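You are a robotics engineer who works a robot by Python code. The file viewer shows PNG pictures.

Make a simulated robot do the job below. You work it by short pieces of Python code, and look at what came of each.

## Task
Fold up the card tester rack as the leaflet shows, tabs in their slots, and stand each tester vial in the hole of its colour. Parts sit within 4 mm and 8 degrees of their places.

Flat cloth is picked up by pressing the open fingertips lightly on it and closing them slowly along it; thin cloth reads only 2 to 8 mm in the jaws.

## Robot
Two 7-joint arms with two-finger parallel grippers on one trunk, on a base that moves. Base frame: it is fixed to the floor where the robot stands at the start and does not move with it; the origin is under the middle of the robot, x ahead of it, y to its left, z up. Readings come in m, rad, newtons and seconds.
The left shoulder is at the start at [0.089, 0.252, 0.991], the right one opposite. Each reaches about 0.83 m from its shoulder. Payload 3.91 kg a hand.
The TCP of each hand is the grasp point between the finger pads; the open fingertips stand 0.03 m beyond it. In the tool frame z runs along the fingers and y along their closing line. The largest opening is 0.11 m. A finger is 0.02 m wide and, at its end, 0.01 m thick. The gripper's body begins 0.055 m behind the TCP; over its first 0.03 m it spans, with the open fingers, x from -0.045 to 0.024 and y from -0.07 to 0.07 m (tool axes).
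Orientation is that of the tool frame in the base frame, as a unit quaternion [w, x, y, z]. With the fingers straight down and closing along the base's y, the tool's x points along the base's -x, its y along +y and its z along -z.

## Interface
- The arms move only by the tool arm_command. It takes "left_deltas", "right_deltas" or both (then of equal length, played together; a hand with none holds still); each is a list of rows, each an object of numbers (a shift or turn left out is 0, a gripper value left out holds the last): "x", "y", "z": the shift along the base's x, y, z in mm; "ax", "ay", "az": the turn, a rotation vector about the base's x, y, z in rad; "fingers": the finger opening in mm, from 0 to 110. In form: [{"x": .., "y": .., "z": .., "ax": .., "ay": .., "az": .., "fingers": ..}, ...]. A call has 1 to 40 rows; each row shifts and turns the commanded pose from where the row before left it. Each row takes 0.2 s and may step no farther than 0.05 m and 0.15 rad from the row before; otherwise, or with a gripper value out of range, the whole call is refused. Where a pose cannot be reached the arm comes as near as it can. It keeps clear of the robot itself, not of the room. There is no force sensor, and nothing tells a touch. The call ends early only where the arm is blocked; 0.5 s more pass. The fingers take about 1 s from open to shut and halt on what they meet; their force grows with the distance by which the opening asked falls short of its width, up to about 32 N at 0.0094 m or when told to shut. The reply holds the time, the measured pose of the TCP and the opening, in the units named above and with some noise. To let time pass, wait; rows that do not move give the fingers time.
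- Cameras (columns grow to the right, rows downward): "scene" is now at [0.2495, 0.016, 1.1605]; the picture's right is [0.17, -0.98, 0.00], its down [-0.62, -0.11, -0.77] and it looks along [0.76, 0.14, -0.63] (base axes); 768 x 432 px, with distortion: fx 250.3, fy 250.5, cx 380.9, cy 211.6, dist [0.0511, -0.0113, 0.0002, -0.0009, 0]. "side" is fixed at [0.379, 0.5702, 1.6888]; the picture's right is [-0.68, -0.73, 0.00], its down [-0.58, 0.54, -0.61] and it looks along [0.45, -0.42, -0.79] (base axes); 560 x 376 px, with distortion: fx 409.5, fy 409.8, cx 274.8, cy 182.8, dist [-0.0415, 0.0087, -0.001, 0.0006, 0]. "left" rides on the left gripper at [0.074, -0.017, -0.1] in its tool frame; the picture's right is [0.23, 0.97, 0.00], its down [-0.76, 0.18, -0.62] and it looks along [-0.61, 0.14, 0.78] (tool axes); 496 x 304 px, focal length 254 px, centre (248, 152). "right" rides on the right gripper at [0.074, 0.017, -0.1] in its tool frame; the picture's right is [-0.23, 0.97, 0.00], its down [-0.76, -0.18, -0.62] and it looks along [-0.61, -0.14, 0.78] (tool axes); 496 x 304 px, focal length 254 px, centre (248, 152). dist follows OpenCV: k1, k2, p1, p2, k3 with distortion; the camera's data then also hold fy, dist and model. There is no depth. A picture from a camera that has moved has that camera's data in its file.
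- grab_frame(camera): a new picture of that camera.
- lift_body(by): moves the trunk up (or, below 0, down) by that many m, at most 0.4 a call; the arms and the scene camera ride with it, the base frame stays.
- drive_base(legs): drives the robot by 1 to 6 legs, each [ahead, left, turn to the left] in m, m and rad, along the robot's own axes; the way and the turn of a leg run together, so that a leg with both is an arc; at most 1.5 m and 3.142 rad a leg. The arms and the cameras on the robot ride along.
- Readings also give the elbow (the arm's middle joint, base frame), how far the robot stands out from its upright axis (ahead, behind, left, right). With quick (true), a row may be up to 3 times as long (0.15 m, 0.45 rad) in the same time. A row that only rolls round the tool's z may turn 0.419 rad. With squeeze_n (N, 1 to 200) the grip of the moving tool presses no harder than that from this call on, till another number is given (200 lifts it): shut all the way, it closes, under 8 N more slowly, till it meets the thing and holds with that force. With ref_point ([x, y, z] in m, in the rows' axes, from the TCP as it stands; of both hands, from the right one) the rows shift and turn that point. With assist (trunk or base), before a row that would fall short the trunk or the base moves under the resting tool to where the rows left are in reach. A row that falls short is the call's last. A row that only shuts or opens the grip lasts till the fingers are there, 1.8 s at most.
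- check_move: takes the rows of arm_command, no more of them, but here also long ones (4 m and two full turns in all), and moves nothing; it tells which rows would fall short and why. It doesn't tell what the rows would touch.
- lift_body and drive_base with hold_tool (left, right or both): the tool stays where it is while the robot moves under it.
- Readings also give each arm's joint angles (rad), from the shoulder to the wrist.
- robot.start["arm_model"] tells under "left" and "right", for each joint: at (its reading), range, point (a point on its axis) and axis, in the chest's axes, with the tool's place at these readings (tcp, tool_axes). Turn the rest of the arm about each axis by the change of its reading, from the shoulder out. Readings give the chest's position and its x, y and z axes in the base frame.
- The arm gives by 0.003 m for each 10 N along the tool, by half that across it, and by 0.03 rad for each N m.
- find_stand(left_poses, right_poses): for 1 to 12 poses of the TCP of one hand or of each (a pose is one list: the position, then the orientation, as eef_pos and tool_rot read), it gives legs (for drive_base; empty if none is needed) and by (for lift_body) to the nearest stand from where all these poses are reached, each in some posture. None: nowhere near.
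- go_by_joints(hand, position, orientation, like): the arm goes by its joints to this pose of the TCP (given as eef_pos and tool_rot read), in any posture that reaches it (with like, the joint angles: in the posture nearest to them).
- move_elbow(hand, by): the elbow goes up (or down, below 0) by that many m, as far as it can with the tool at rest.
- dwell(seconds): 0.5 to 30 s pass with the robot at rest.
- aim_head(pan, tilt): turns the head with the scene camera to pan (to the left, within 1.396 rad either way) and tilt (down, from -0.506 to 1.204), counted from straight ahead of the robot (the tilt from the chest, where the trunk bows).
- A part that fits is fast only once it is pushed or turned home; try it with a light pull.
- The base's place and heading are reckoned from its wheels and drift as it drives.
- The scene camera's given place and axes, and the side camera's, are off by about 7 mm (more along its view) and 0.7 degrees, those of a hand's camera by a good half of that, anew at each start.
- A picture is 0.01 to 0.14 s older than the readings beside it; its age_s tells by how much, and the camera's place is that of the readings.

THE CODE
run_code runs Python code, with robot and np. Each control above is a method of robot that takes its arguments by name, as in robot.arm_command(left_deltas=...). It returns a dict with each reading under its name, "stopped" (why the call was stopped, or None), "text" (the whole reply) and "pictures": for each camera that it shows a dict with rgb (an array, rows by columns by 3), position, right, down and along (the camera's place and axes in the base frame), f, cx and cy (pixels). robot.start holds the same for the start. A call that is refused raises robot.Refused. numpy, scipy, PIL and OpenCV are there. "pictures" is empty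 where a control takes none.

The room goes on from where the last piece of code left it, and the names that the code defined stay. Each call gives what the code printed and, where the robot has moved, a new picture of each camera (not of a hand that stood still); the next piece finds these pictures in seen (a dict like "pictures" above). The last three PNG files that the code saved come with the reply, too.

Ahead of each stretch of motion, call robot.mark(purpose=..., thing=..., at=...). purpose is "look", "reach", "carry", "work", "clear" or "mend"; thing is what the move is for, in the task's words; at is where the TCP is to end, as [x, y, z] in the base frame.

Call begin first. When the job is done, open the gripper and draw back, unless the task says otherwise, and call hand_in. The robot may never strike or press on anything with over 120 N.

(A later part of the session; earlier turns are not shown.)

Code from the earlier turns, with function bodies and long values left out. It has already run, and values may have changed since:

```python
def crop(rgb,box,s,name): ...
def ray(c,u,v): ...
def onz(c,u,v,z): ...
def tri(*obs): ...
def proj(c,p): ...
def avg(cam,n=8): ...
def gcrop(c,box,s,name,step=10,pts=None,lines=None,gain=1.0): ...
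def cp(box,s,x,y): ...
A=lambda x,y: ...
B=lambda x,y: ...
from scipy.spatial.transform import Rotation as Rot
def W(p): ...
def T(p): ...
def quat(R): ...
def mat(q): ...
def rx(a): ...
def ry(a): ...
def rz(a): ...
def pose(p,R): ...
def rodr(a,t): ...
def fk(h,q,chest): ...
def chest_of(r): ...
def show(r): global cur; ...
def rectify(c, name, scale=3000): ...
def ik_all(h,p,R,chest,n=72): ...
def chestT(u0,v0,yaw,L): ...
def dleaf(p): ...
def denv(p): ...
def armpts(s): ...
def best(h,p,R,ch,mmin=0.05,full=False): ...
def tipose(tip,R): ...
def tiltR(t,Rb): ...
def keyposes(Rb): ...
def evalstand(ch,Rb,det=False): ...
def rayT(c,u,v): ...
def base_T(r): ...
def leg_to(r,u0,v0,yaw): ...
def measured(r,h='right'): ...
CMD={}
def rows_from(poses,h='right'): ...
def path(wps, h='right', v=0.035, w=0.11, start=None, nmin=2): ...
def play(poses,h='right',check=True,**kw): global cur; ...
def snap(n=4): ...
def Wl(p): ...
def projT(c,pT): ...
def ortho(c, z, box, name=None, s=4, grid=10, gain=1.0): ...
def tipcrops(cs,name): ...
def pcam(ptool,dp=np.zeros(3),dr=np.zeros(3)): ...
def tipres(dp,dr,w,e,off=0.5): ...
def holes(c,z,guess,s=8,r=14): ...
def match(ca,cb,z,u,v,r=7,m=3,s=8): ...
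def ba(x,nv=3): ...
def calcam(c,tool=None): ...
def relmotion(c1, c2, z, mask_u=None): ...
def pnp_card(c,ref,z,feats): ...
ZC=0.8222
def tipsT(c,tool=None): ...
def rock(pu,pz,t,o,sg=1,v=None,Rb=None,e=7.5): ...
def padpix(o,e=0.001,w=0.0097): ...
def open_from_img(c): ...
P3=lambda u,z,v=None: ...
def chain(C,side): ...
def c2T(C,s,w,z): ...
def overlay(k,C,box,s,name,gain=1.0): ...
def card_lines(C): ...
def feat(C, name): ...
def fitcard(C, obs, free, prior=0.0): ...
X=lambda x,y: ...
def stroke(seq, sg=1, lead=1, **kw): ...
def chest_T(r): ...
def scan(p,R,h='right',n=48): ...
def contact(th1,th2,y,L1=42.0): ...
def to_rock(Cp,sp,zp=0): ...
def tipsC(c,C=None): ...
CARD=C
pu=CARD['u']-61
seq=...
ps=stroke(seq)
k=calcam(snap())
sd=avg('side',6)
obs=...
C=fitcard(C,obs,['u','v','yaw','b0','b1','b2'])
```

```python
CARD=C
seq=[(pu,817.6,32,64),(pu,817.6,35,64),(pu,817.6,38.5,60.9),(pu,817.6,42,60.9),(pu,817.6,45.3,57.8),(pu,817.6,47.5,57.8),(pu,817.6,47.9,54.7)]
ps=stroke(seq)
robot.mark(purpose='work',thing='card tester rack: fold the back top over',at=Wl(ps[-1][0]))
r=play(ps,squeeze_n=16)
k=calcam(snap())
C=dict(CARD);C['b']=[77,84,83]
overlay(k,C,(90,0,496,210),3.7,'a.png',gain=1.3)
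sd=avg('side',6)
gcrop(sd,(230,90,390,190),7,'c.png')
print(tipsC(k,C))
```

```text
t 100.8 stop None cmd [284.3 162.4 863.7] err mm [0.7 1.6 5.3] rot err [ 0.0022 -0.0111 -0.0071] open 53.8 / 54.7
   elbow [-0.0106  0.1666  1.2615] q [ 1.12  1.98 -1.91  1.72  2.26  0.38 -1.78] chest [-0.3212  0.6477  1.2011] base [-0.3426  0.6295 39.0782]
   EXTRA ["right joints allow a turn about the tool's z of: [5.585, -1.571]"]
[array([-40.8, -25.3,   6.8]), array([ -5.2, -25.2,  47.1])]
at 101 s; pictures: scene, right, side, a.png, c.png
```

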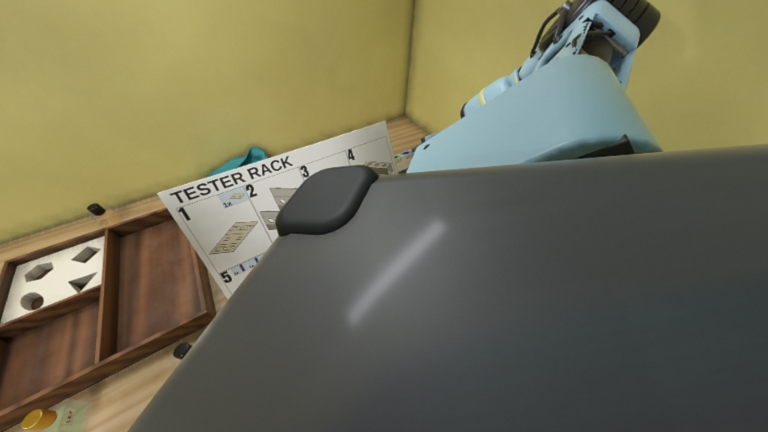

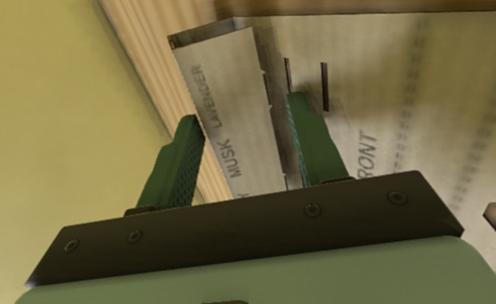

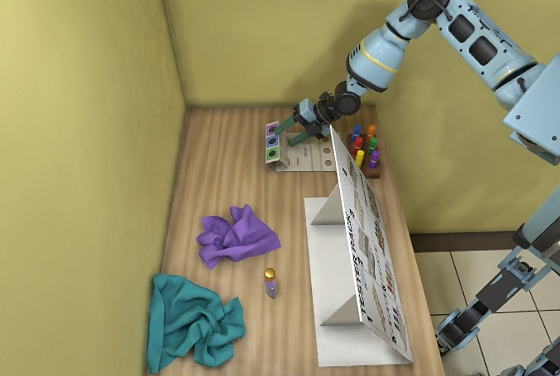

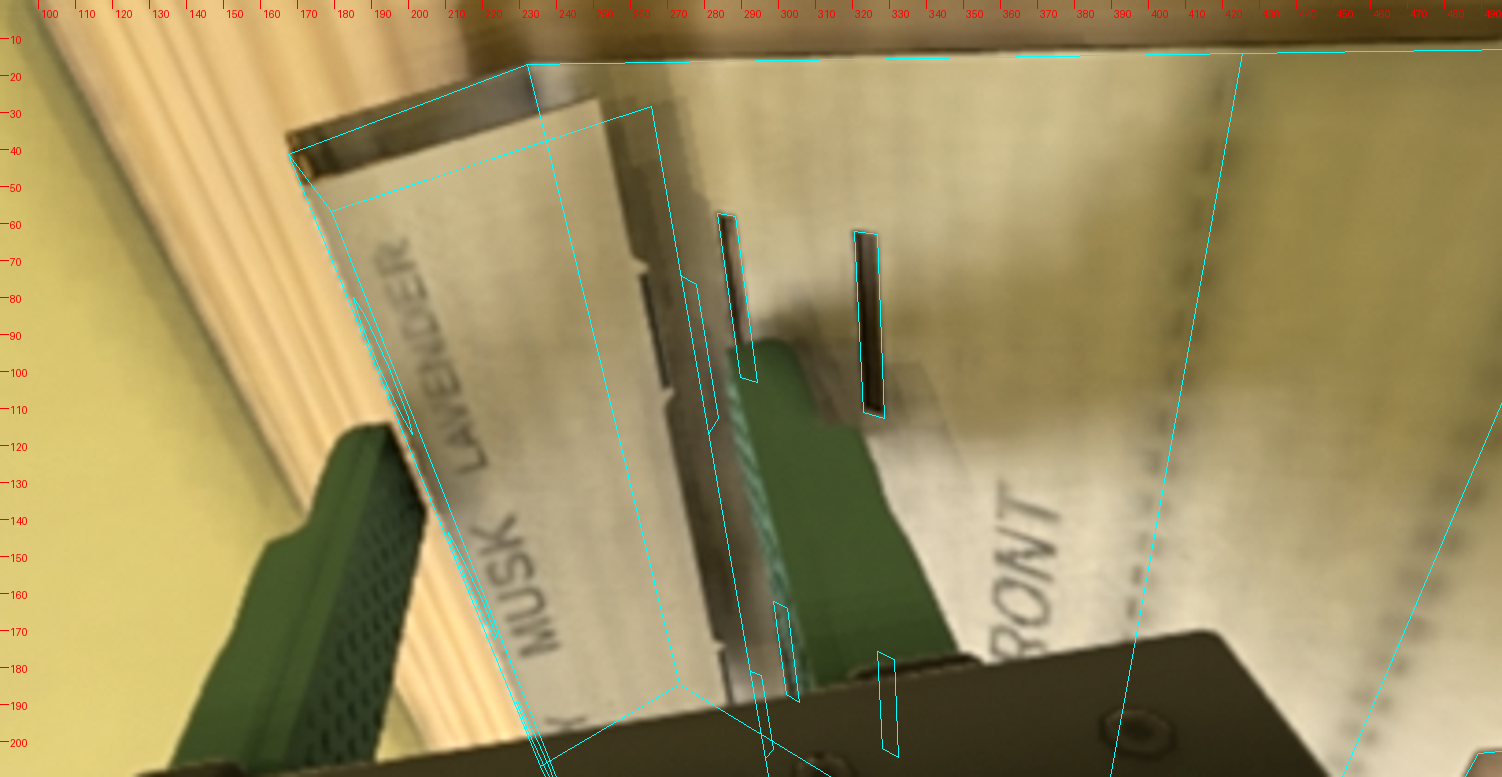

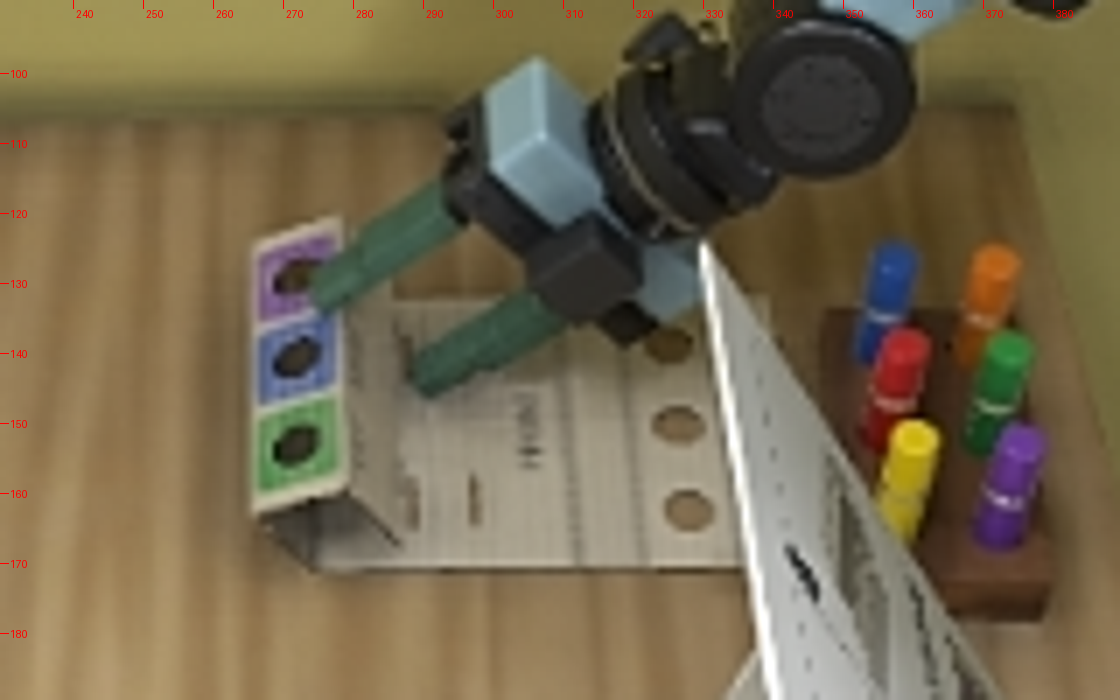

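```python
obs=[(k,('b','slot',-53.7),X(727,214)),(k,('f','slot',-53.7),X(866,232)),(k,('f','slot',-25.7),X(874,415)),
(k,('b',1,-74.7),X(287,132)),(k,('b',2,-74.7),X(312,182)),(k,('b',3,-74.7),X(598,98))]
C=fitcard(C,obs,['u','v','yaw','b0','b1','b2'])
overlay(k,C,(90,0,496,210),3.7,'a.png',gain=1.3)
print(chain(C,'b')[0], tipsC(k,C))
```

```text
fit {'u': np.float64(330.5), 'v': np.float64(189.3), 'yaw': np.float64(-0.2), 'b0': np.float64(49.8), 'b1': np.float64(107.8), 'b2': np.float64(77.6)} res [-0.3  0.4 -0.3  0.1  0.3  0.1  0.4  0.2 -0.8 -0.2  0.6 -0.4]
[[  0.       0.    ]
 [ 27.1172  32.0727]
 [ -9.3859  47.1647]
 [-32.9134  13.3432]] [array([-40.7, -25.4,   6.8]), array([ -5. , -25.6,  47.1])]
at 101 s; pictures: a.png
```

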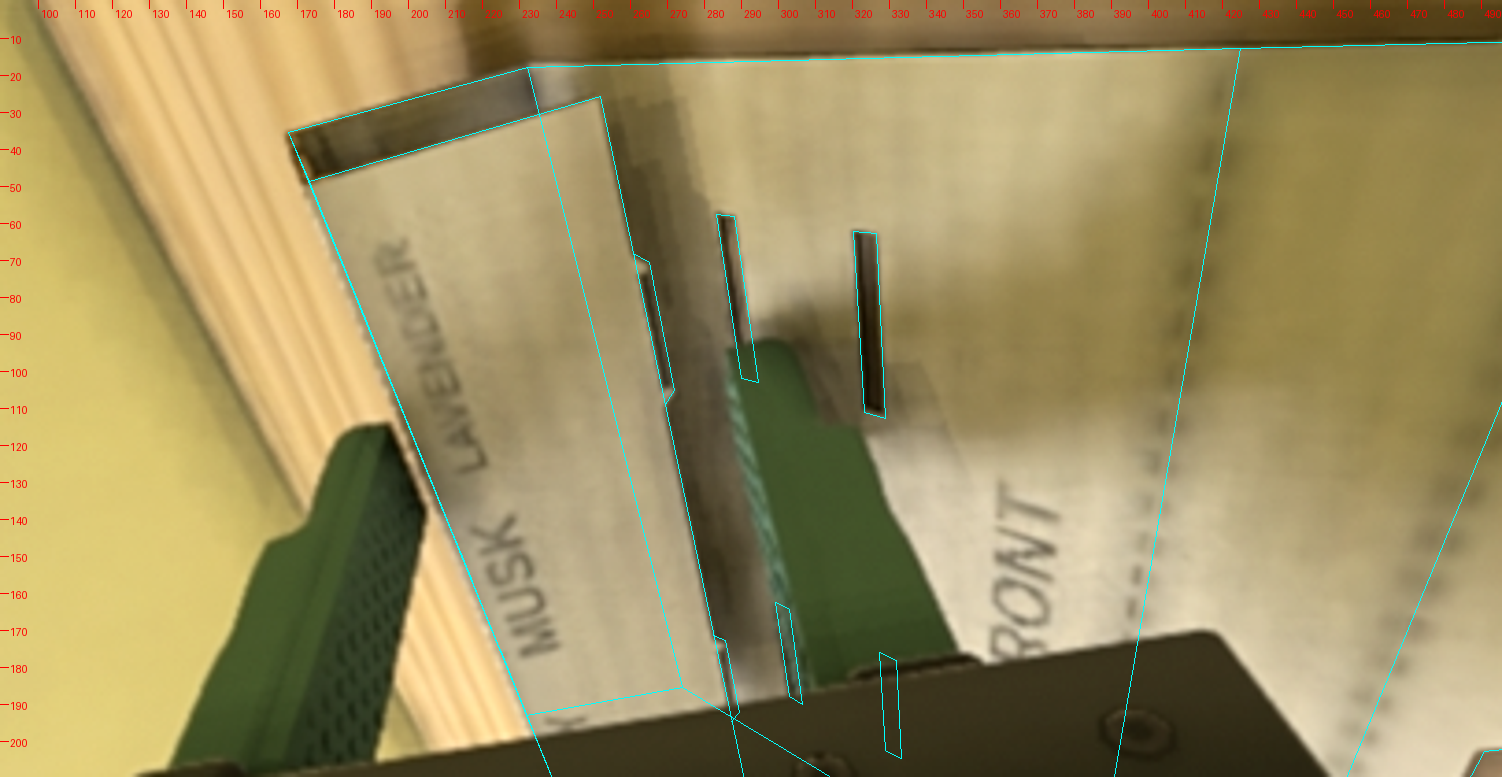

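```python
CARD=C
def rd(n=10):
    rs=[robot.grab_frame(camera='right') for i in range(n)]
    o=[x['right_opening']*1000 for x in rs]; P=np.array([measured(x)[0] for x in rs])*1000
    E=np.array([Rot.from_matrix(measured(x)[1]@CMD['right'][1].T).as_rotvec() for x in rs])
    print('open',np.round(np.mean(o),2),'+-',np.round(np.std(o),2),'cmd',CMD['right'][2],'err',np.round(P.mean(0)-CMD['right'][0]*1000,2),'+-',np.round(P.std(0),2),'rot',np.round(E.mean(0),4),'t',rs[-1]['time_s'])
try: rd()
except Exception as e: print('rd',e)
seq=[(pu,817.6,47.5,58.5),(pu,817.6,46.5,63),(pu,817.8,45,68),(pu,818,43.5,74),(pu+1,818,42,81),(pu+3,818,40.5,88),(pu+6,818,38.5,95),(pu+10,818,35.5,102),(pu+14,818,32,107),(pu+18,818,28.5,110.0),(pu+22,818,25,110),(pu+25,818,22,110),(pu+26,818,20.5,110)]
seq[8]=(pu+14,818,32,106.5)
ps=stroke(seq)
robot.mark(purpose='mend',thing='card tester rack: let the back flap spring back and slide the card back',at=Wl(ps[-1][0]))
r=play(ps)
k=calcam(snap())
C=dict(CARD);C['u']+=20;C['b']=[38,71,78]
overlay(k,C,(90,0,496,210),3.7,'a.png',gain=1.3)
sd=avg('side',6)
gcrop(sd,(230,90,390,190),7,'c.png')
print(tipsC(k,C))
try: rd()
except Exception as e: print('rd',e)
```

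```text
rd 'right_opening'
t 103.7 stop None cmd [357.2 162.4 868. ] err mm [-2.3  1.2  3.7] rot err [-0.0022  0.0137 -0.002 ] open 110.1 / 110.0
   elbow [0.0629 0.2094 1.2481] q [ 0.55  1.82 -1.18  1.26  2.35 -0.46 -1.72] chest [-0.3213  0.6475  1.201 ] base [-0.3426  0.6295 39.0782]
   EXTRA ["right joints allow a turn about the tool's z of: [5.061, -1.396]"]
[array([-37.1, -25.8,   2.7]), array([ 66.5, -25.5,  39.8])]
rd 'right_opening'
at 104 s; pictures: scene, right, side, a.png, c.png
```

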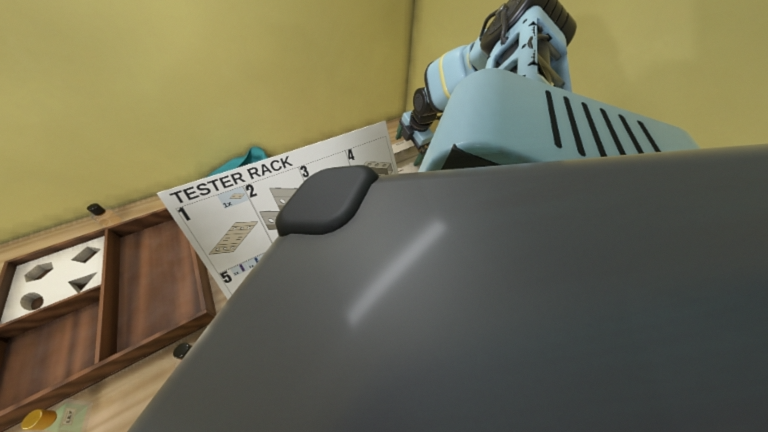

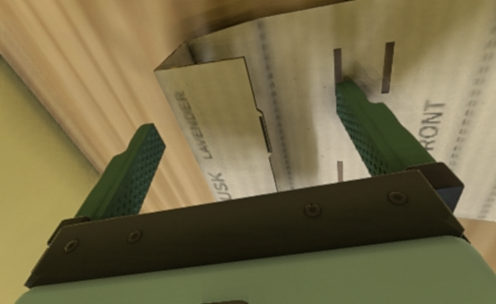

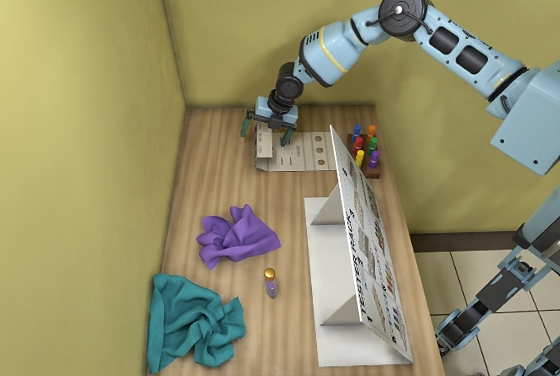

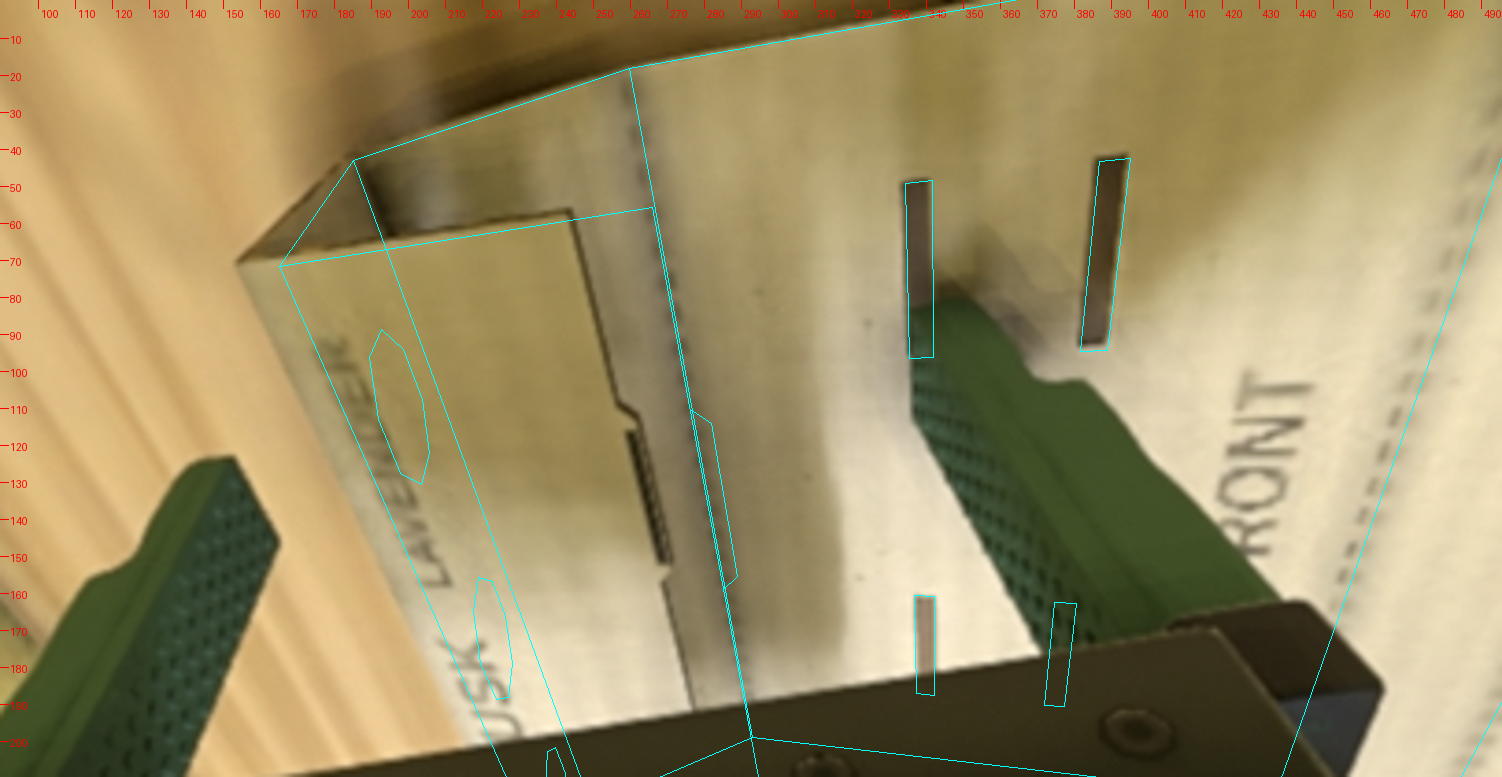

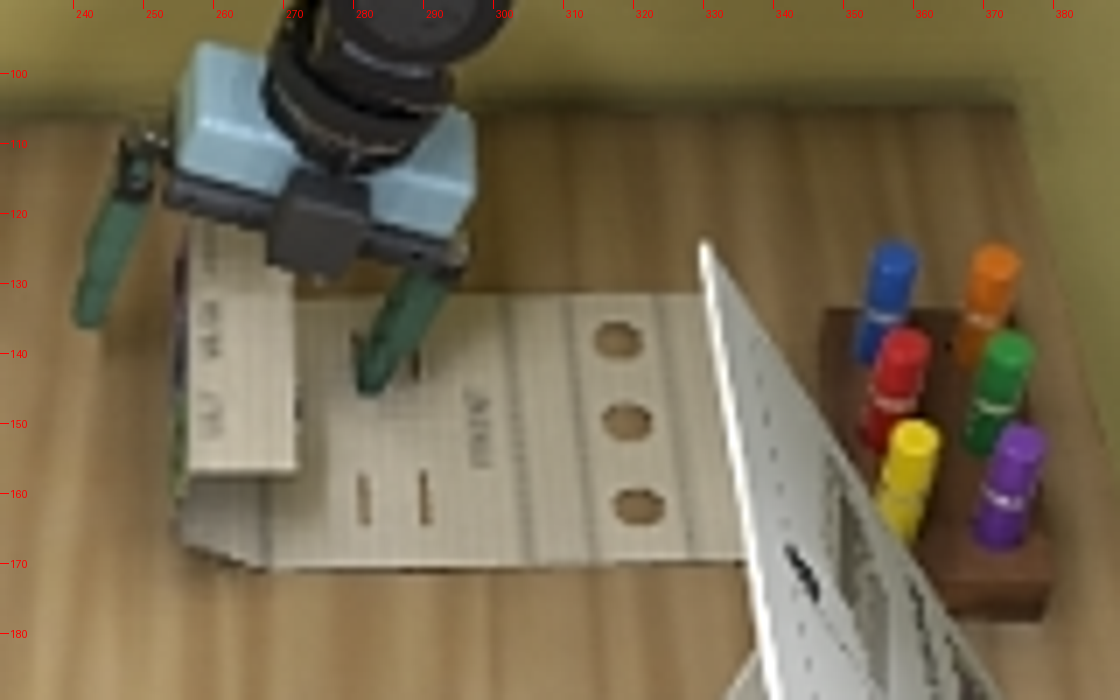

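```python
obs=[(k,('b','slot',-53.7),X(918,180)),(k,('f','slot',-53.7),X(1113,157)),(k,('f','slot',-25.7),X(1094,347)),(k,('b','slot',25.7),X(924,595)),
(k,('b',2,-74.7),X(236,263)),(k,('b',3,-74.7),X(571,209))]
C=fitcard(C,obs,['u','v','yaw','b0','b1','b2'])
overlay(k,C,(90,0,496,210),3.7,'a.png',gain=1.3)
print(chain(C,'b')[0], tipsC(k,C))
print(robot.grab_frame(camera='right').keys())
```

```text
fit {'u': np.float64(350.3), 'v': np.float64(189.3), 'yaw': np.float64(0.2), 'b0': np.float64(29.4), 'b1': np.float64(71.6), 'b2': np.float64(83.4)} res [-0.3  0.1 -0.  -0.1 -0.1  0.3  0.6  0.  -0.2 -0.3  0.2  0.1]
[[  0.       0.    ]
 [ 36.5953  20.6102]
 [ 29.0377  59.3805]
 [-12.0399  56.207 ]] [array([-37.2, -25.5,   2.7]), array([ 66.4, -26.1,  39.8])]
dict_keys(['stopped', 'text', 'taken', 'pictures'])
at 104 s; pictures: a.png
```

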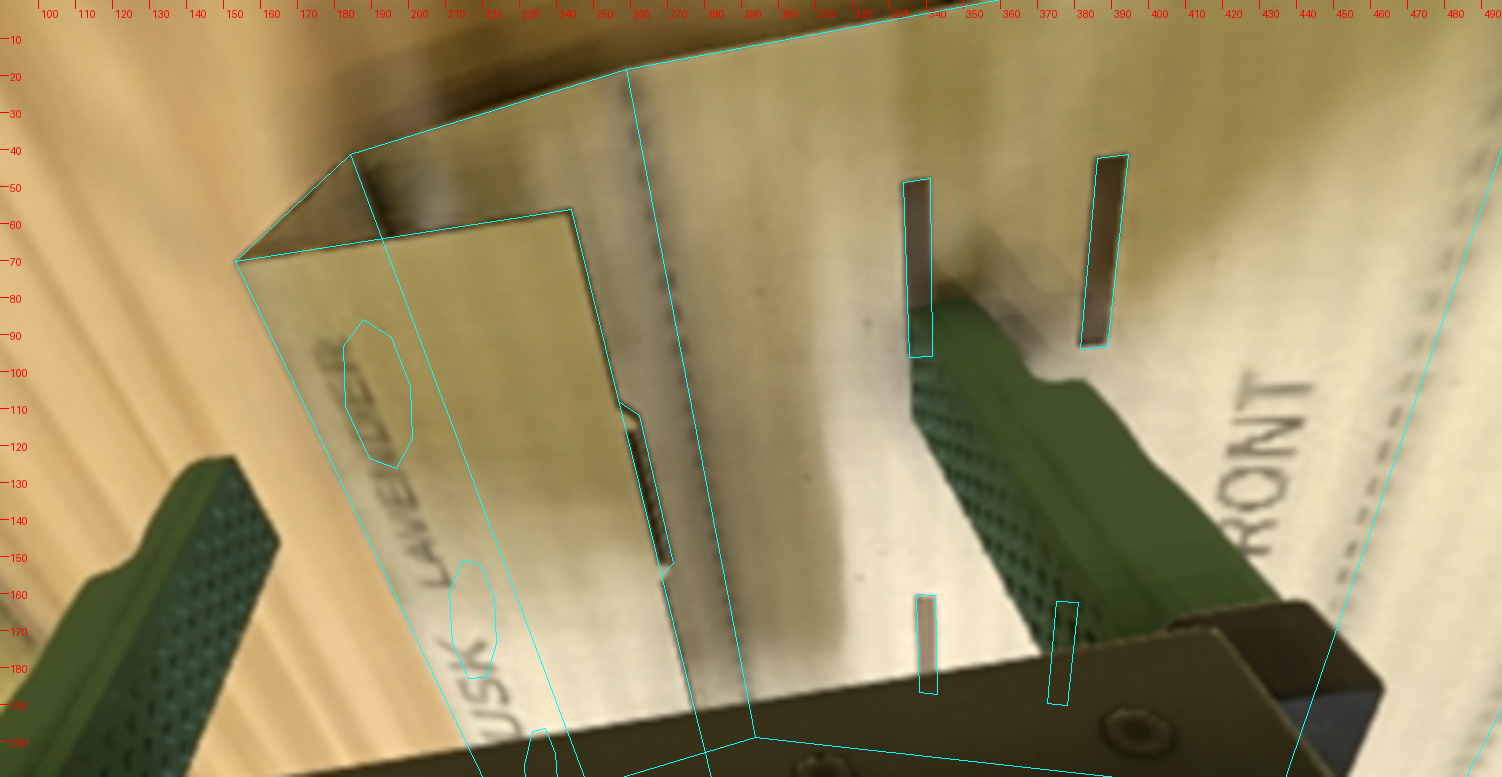

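```python
CARD=C
def corner_geom(th1,th2,sp,d,L1=42.0,zp=0.0):
    # pad on the wall's top corner, d mm from the fingertip; returns tilt, opening
    a=np.radians(th1);f=np.radians(th1+th2);B=L1*np.array([np.cos(a),np.sin(a)])
    best=None
    for Cn in (B+1.8*np.array([np.sin(a),-np.cos(a)]),B+1.8*np.array([np.sin(f),-np.cos(f)])):
        q=Cn-np.array([sp,zp]); L=np.sqrt(q@q-d*d); t=np.degrees(np.arctan2(q[1],q[0])-np.arctan2(d,L))
        if best is None: best=[t,L-7.5]
        else:
            y=np.array([np.cos(np.radians(best[0])),np.sin(np.radians(best[0]))]); best[1]=max(best[1],q@y-7.5)
    if th1>90+best[0]:
        q=(L1-d)*np.array([np.cos(a),np.sin(a)])+1.8*np.array([np.sin(a),-np.cos(a)])-np.array([sp,zp])
        best=[np.degrees(np.arctan2(q[1],q[0])),np.linalg.norm(q)-7.5]
    return best
tab=np.array([[th]+list(corner_geom(th,71,-75,12)) for th in np.arange(29.4,131,2.0)])
print(np.round(tab[::4],1))
os_=np.arange(106.5,54,-3.45)
seq=[]
for o in os_:
    t=np.interp(-(o+0.7),-tab[:,2],tab[:,1]); th=np.interp(-(o+0.7),-tab[:,2],tab[:,0]); print(round(o,1),round(t,1),round(th,1))
```

```text
[[ 29.4   3.6 106.9]
 [ 37.4   6.3 104.8]
 [ 45.4   8.9 102.1]
 [ 53.4  11.4  98.9]
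 [ 61.4  13.8  95.2]
 [ 69.4  16.   91.1]
 [ 77.4  18.   86.8]
 [ 85.4  19.9  82.1]
 [ 93.4  21.4  77. ]
 [101.4  22.6  71.7]
 [109.4  23.4  66.1]
 [117.4  23.6  61. ]
 [125.4  23.3  56.9]]
106.5 3.6 29.4
103.0 7.3 40.6
99.6 10.3 50.0
96.1 12.7 58.0
92.7 14.8 65.1
89.2 16.6 71.6
85.8 18.1 77.9
82.3 19.5 83.8
78.9 20.7 89.4
75.4 21.6 94.7
72.0 22.4 99.9
68.5 23.0 104.9
65.1 23.4 109.8
61.6 23.6 114.9
58.2 23.5 121.5
54.7 23.1 128.1
at 104 s; pictures: none, as the robot has not moved
```

```python
pu=CARD['u']-75
seq=[(309.2,822.5,20,110),(306,826.5,17.5,110),(297,827.5,13,110),(287,827.5,8.5,110),(279,826.5,5.3,110),(pu+0.6,823,4,110),(pu,819.5,3.7,110),(pu,818,3.6,110)]
for o in os_[:-1]:
    seq.append((pu,818,float(np.interp(-(o+0.7),-tab[:,2],tab[:,1]))-0.2,float(o)))
ps=stroke(seq)
robot.mark(purpose='work',thing='card tester rack: crease the back wall firmly',at=Wl(ps[-1][0]))
r=play(ps,squeeze_n=16)
k=calcam(snap())
C=dict(CARD);C['b']=[120,55,90]
overlay(k,C,(90,0,496,210),3.7,'a.png',gain=1.3)
sd=avg('side',6)
gcrop(sd,(230,90,390,190),7,'c.png')
print(tipsC(k,C))
```

```text
t 108.8 stop None cmd [297.  162.4 860.1] err mm [1.7 2.6 3.7] rot err [-0.0049 -0.0034 -0.0057] open 58.7 / 58.2
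   elbow [0.04   0.2013 1.2834] q [ 0.64  1.94 -1.41  1.54  2.42 -0.18 -1.76] chest [-0.321   0.6475  1.201 ] base [-0.3427  0.6296 39.0782]
   EXTRA ["right joints allow a turn about the tool's z of: [5.061, -1.571]"]
[array([-66.6, -24.2,   2.4]), array([-12.8, -24.6,  25.8])]
at 109 s; pictures: scene, right, side, a.png, c.png
```

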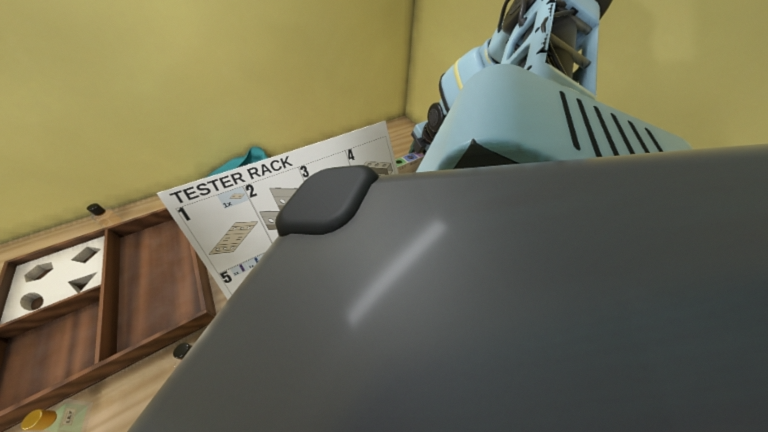

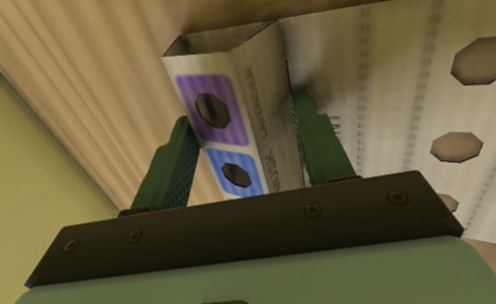

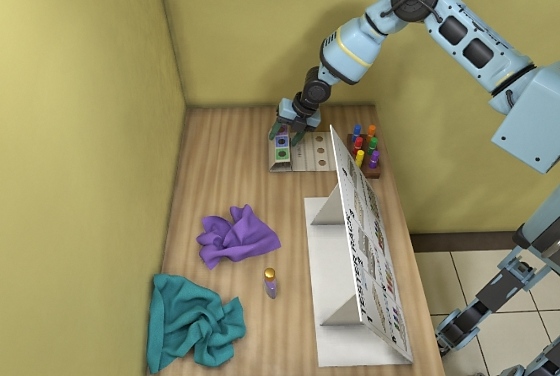

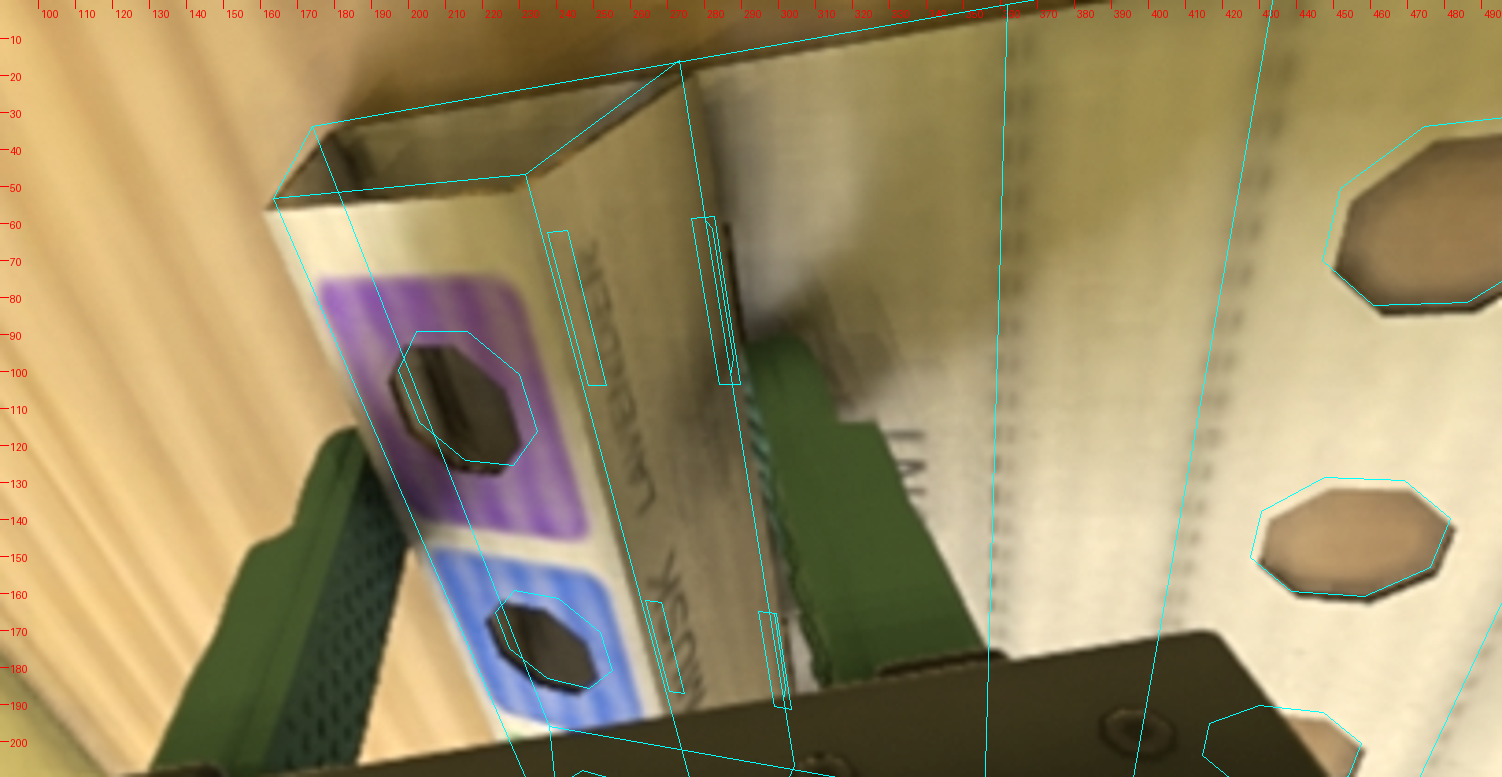

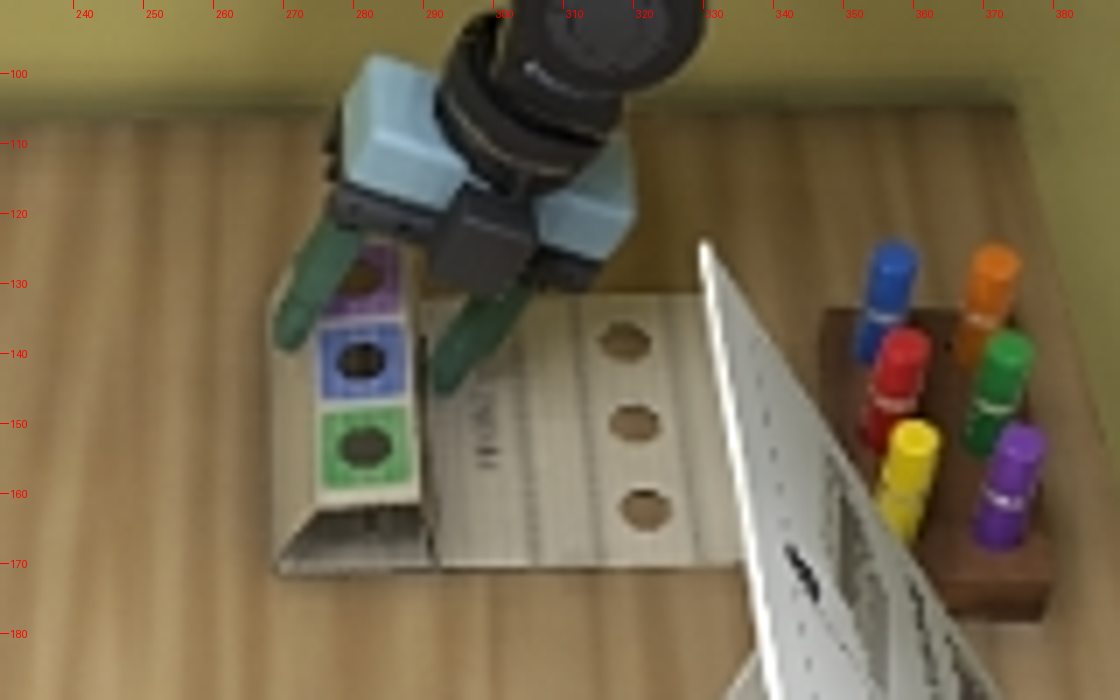

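```python
obs=[(k,('f','hole',0),X(1356,545)),(k,('b',0,-74.7),X(333,131)),(k,('b',1,-74.7),X(268,206)),(k,('b',2,-74.7),X(525,187)),(k,('b',3,-74.7),X(693,73)),(k,('f',0,-74.7),X(1020,12))]
hs=holes(k,ZC,[(348-150,189.5),(348-150,189.5-45.8)]); print(hs)
C=fitcard(C,obs,['u','v','yaw','b0','b1','b2'])
overlay(k,C,(90,0,496,210),3.7,'a.png',gain=1.3)
gcrop(k,(240,0,340,130),8,'b.png',gain=1.8)
print(chain(C,'b')[0], tipsC(k,C))
```

```text
[None, None]
fit {'u': np.float64(348.7), 'v': np.float64(190.3), 'yaw': np.float64(0.1), 'b0': np.float64(116.9), 'b1': np.float64(58.5), 'b2': np.float64(86.5)} res [ 0.3  0.5 -2.5  0.1  0.6  1.  -0.4  0.1 -0.1 -1.1  1.   0.4]
[[  0.       0.    ]
 [-18.9847  37.4644]
 [-58.3583  40.6213]
 [-64.1527  -0.1692]] [array([-65. , -25.3,   2.4]), array([-11.1, -25.6,  25.8])]
at 109 s; pictures: a.png, b.png
```

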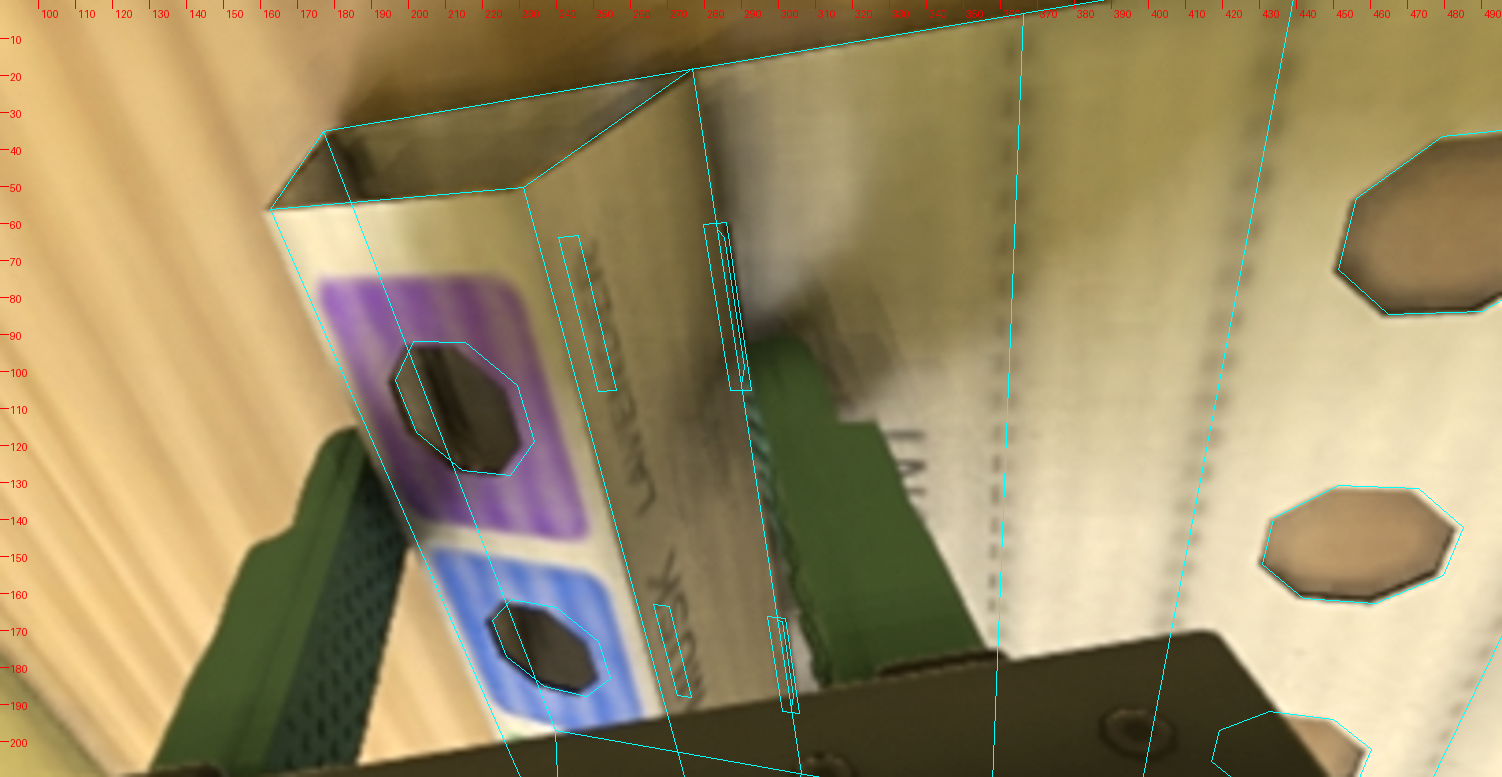

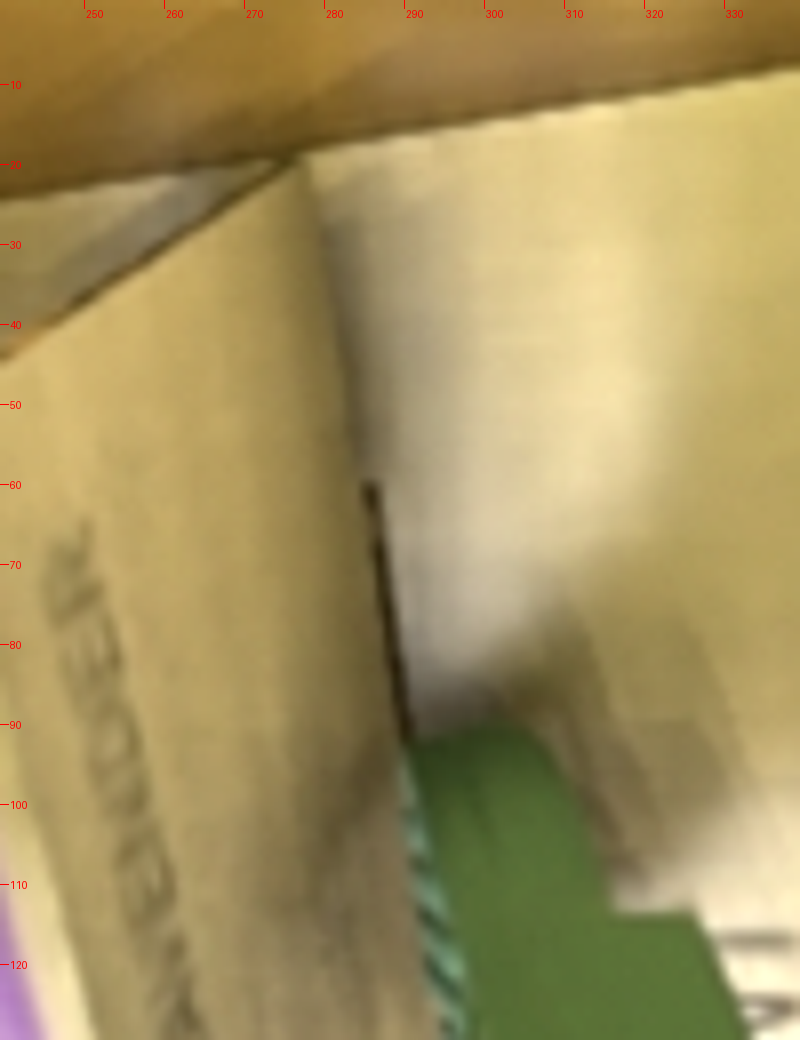

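```python
CARD=C
seq=[(pu,818,25.8,58.2),(pu,818,29,58.2),(pu,818,32,61.7),(pu,818,34.5,61.7),(pu,818,36.5,61.7),(pu,818,38.2,65.4),(pu,818,39.8,65.4),(pu,818,40.8,65.4)]
ps=stroke(seq)
robot.mark(purpose='work',thing='card tester rack: bring the back tabs over their slots',at=Wl(ps[-1][0]))
r=play(ps,squeeze_n=16)
k=calcam(snap())
C=dict(CARD);C['b']=[88,77,84]
overlay(k,C,(90,0,496,210),3.7,'a.png',gain=1.3)
sd=avg('side',6)
gcrop(sd,(230,90,390,190),7,'c.png')
print(tipsC(k,C))
```

```text
t 111.3 stop None cmd [286.2 162.4 867. ] err mm [-0.7  0.7  4.8] rot err [-0.0034 -0.005  -0.0052] open 64.7 / 65.4
   elbow [-0.001   0.1751  1.2769] q [ 0.97  1.99 -1.75  1.7   2.32  0.22 -1.78] chest [-0.3212  0.6477  1.201 ] base [-0.3426  0.6295 39.0782]
   EXTRA ["right joints allow a turn about the tool's z of: [5.411, -1.745]"]
[array([-68. , -27.1,   5.7]), array([-19.2, -27.3,  48.2])]
at 111 s; pictures: scene, right, side, a.png, c.png
```

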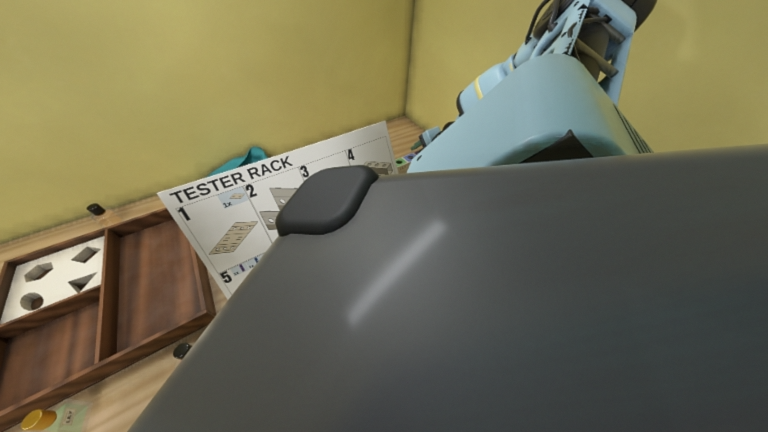

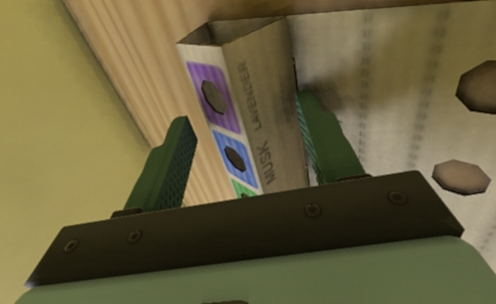

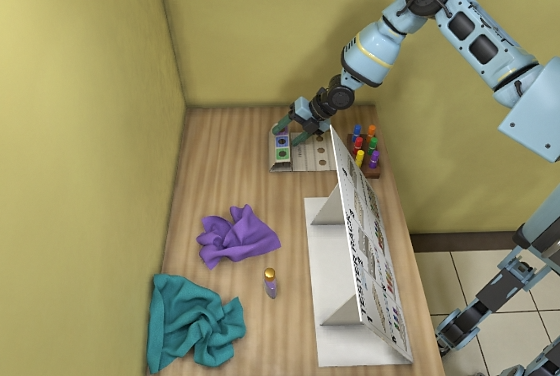

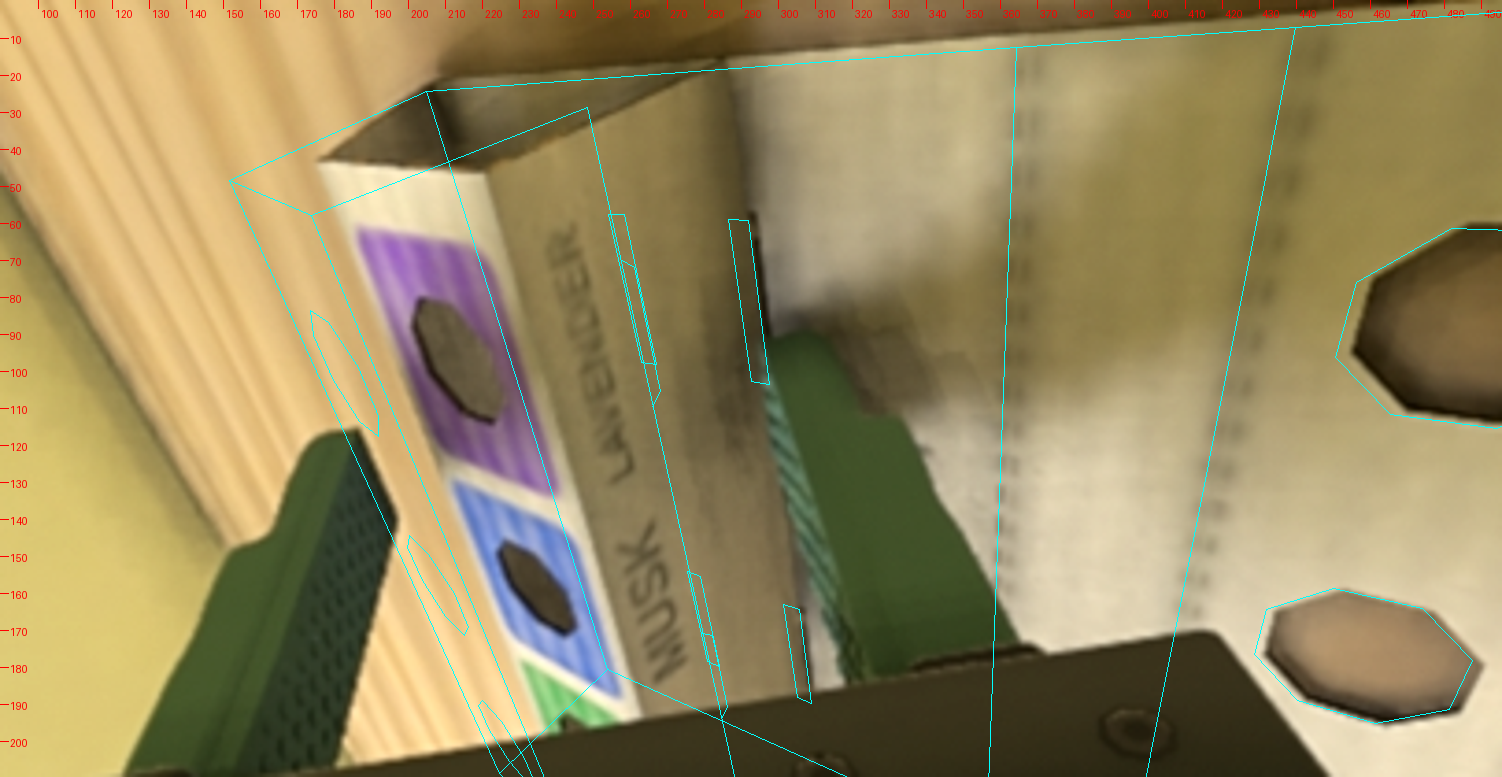

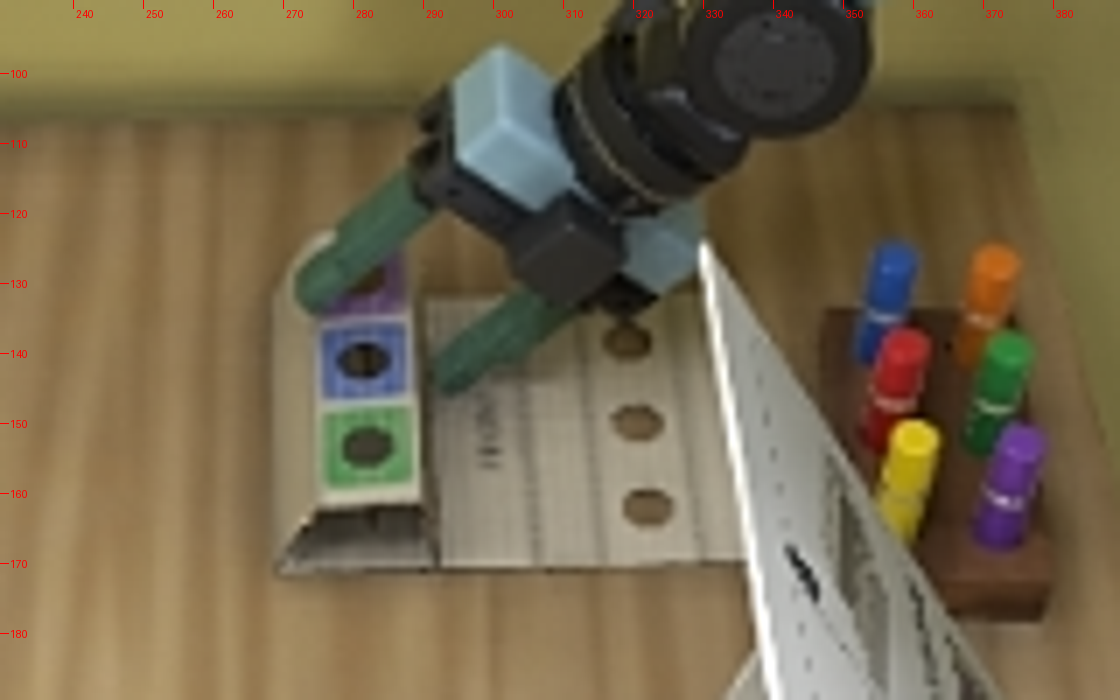

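```python
k=calcam(snap(10))
obs=[(k,('f','hole',0),X(1373,657)),(k,('b',0,-74.7),X(437,80)),(k,('b',1,-74.7),X(317,159)),(k,('b',2,-74.7),X(485,172)),(k,('b',3,-74.7),X(724,58)),(k,('b','hole',-45.8),X(457,360)),(k,('b','hole',0),X(537,588))]
C=fitcard(CARD,obs,['u','v','yaw','b0','b1','b2'])
overlay(k,C,(90,0,496,210),3.7,'a.png',gain=1.3)
gcrop(k,(240,0,340,130),8,'b.png',gain=2.0)
print(chain(C,'b')[0], tipsC(k,C))
sd=avg('side',20)
gcrop(sd,(255,120,315,180),16,'c.png',gain=1.3)
```

```text
fit {'u': np.float64(346.9), 'v': np.float64(188.2), 'yaw': np.float64(-0.5), 'b0': np.float64(113.9), 'b1': np.float64(62.2), 'b2': np.float64(84.7)} res [ 0.3  0.6 -1.5 -0.4 -0.3  0.2 -0.3 -0.2  0.   0.2  0.6  0.2  0.1 -0.1]
[[  0.       0.    ]
 [-16.9994  38.406 ]
 [-56.4075  41.0991]
 [-63.0052   0.4308]] [array([-65.9, -25.7,   5.7]), array([-17.1, -25.4,  48.2])]
at 111 s; pictures: a.png, b.png, c.png
```

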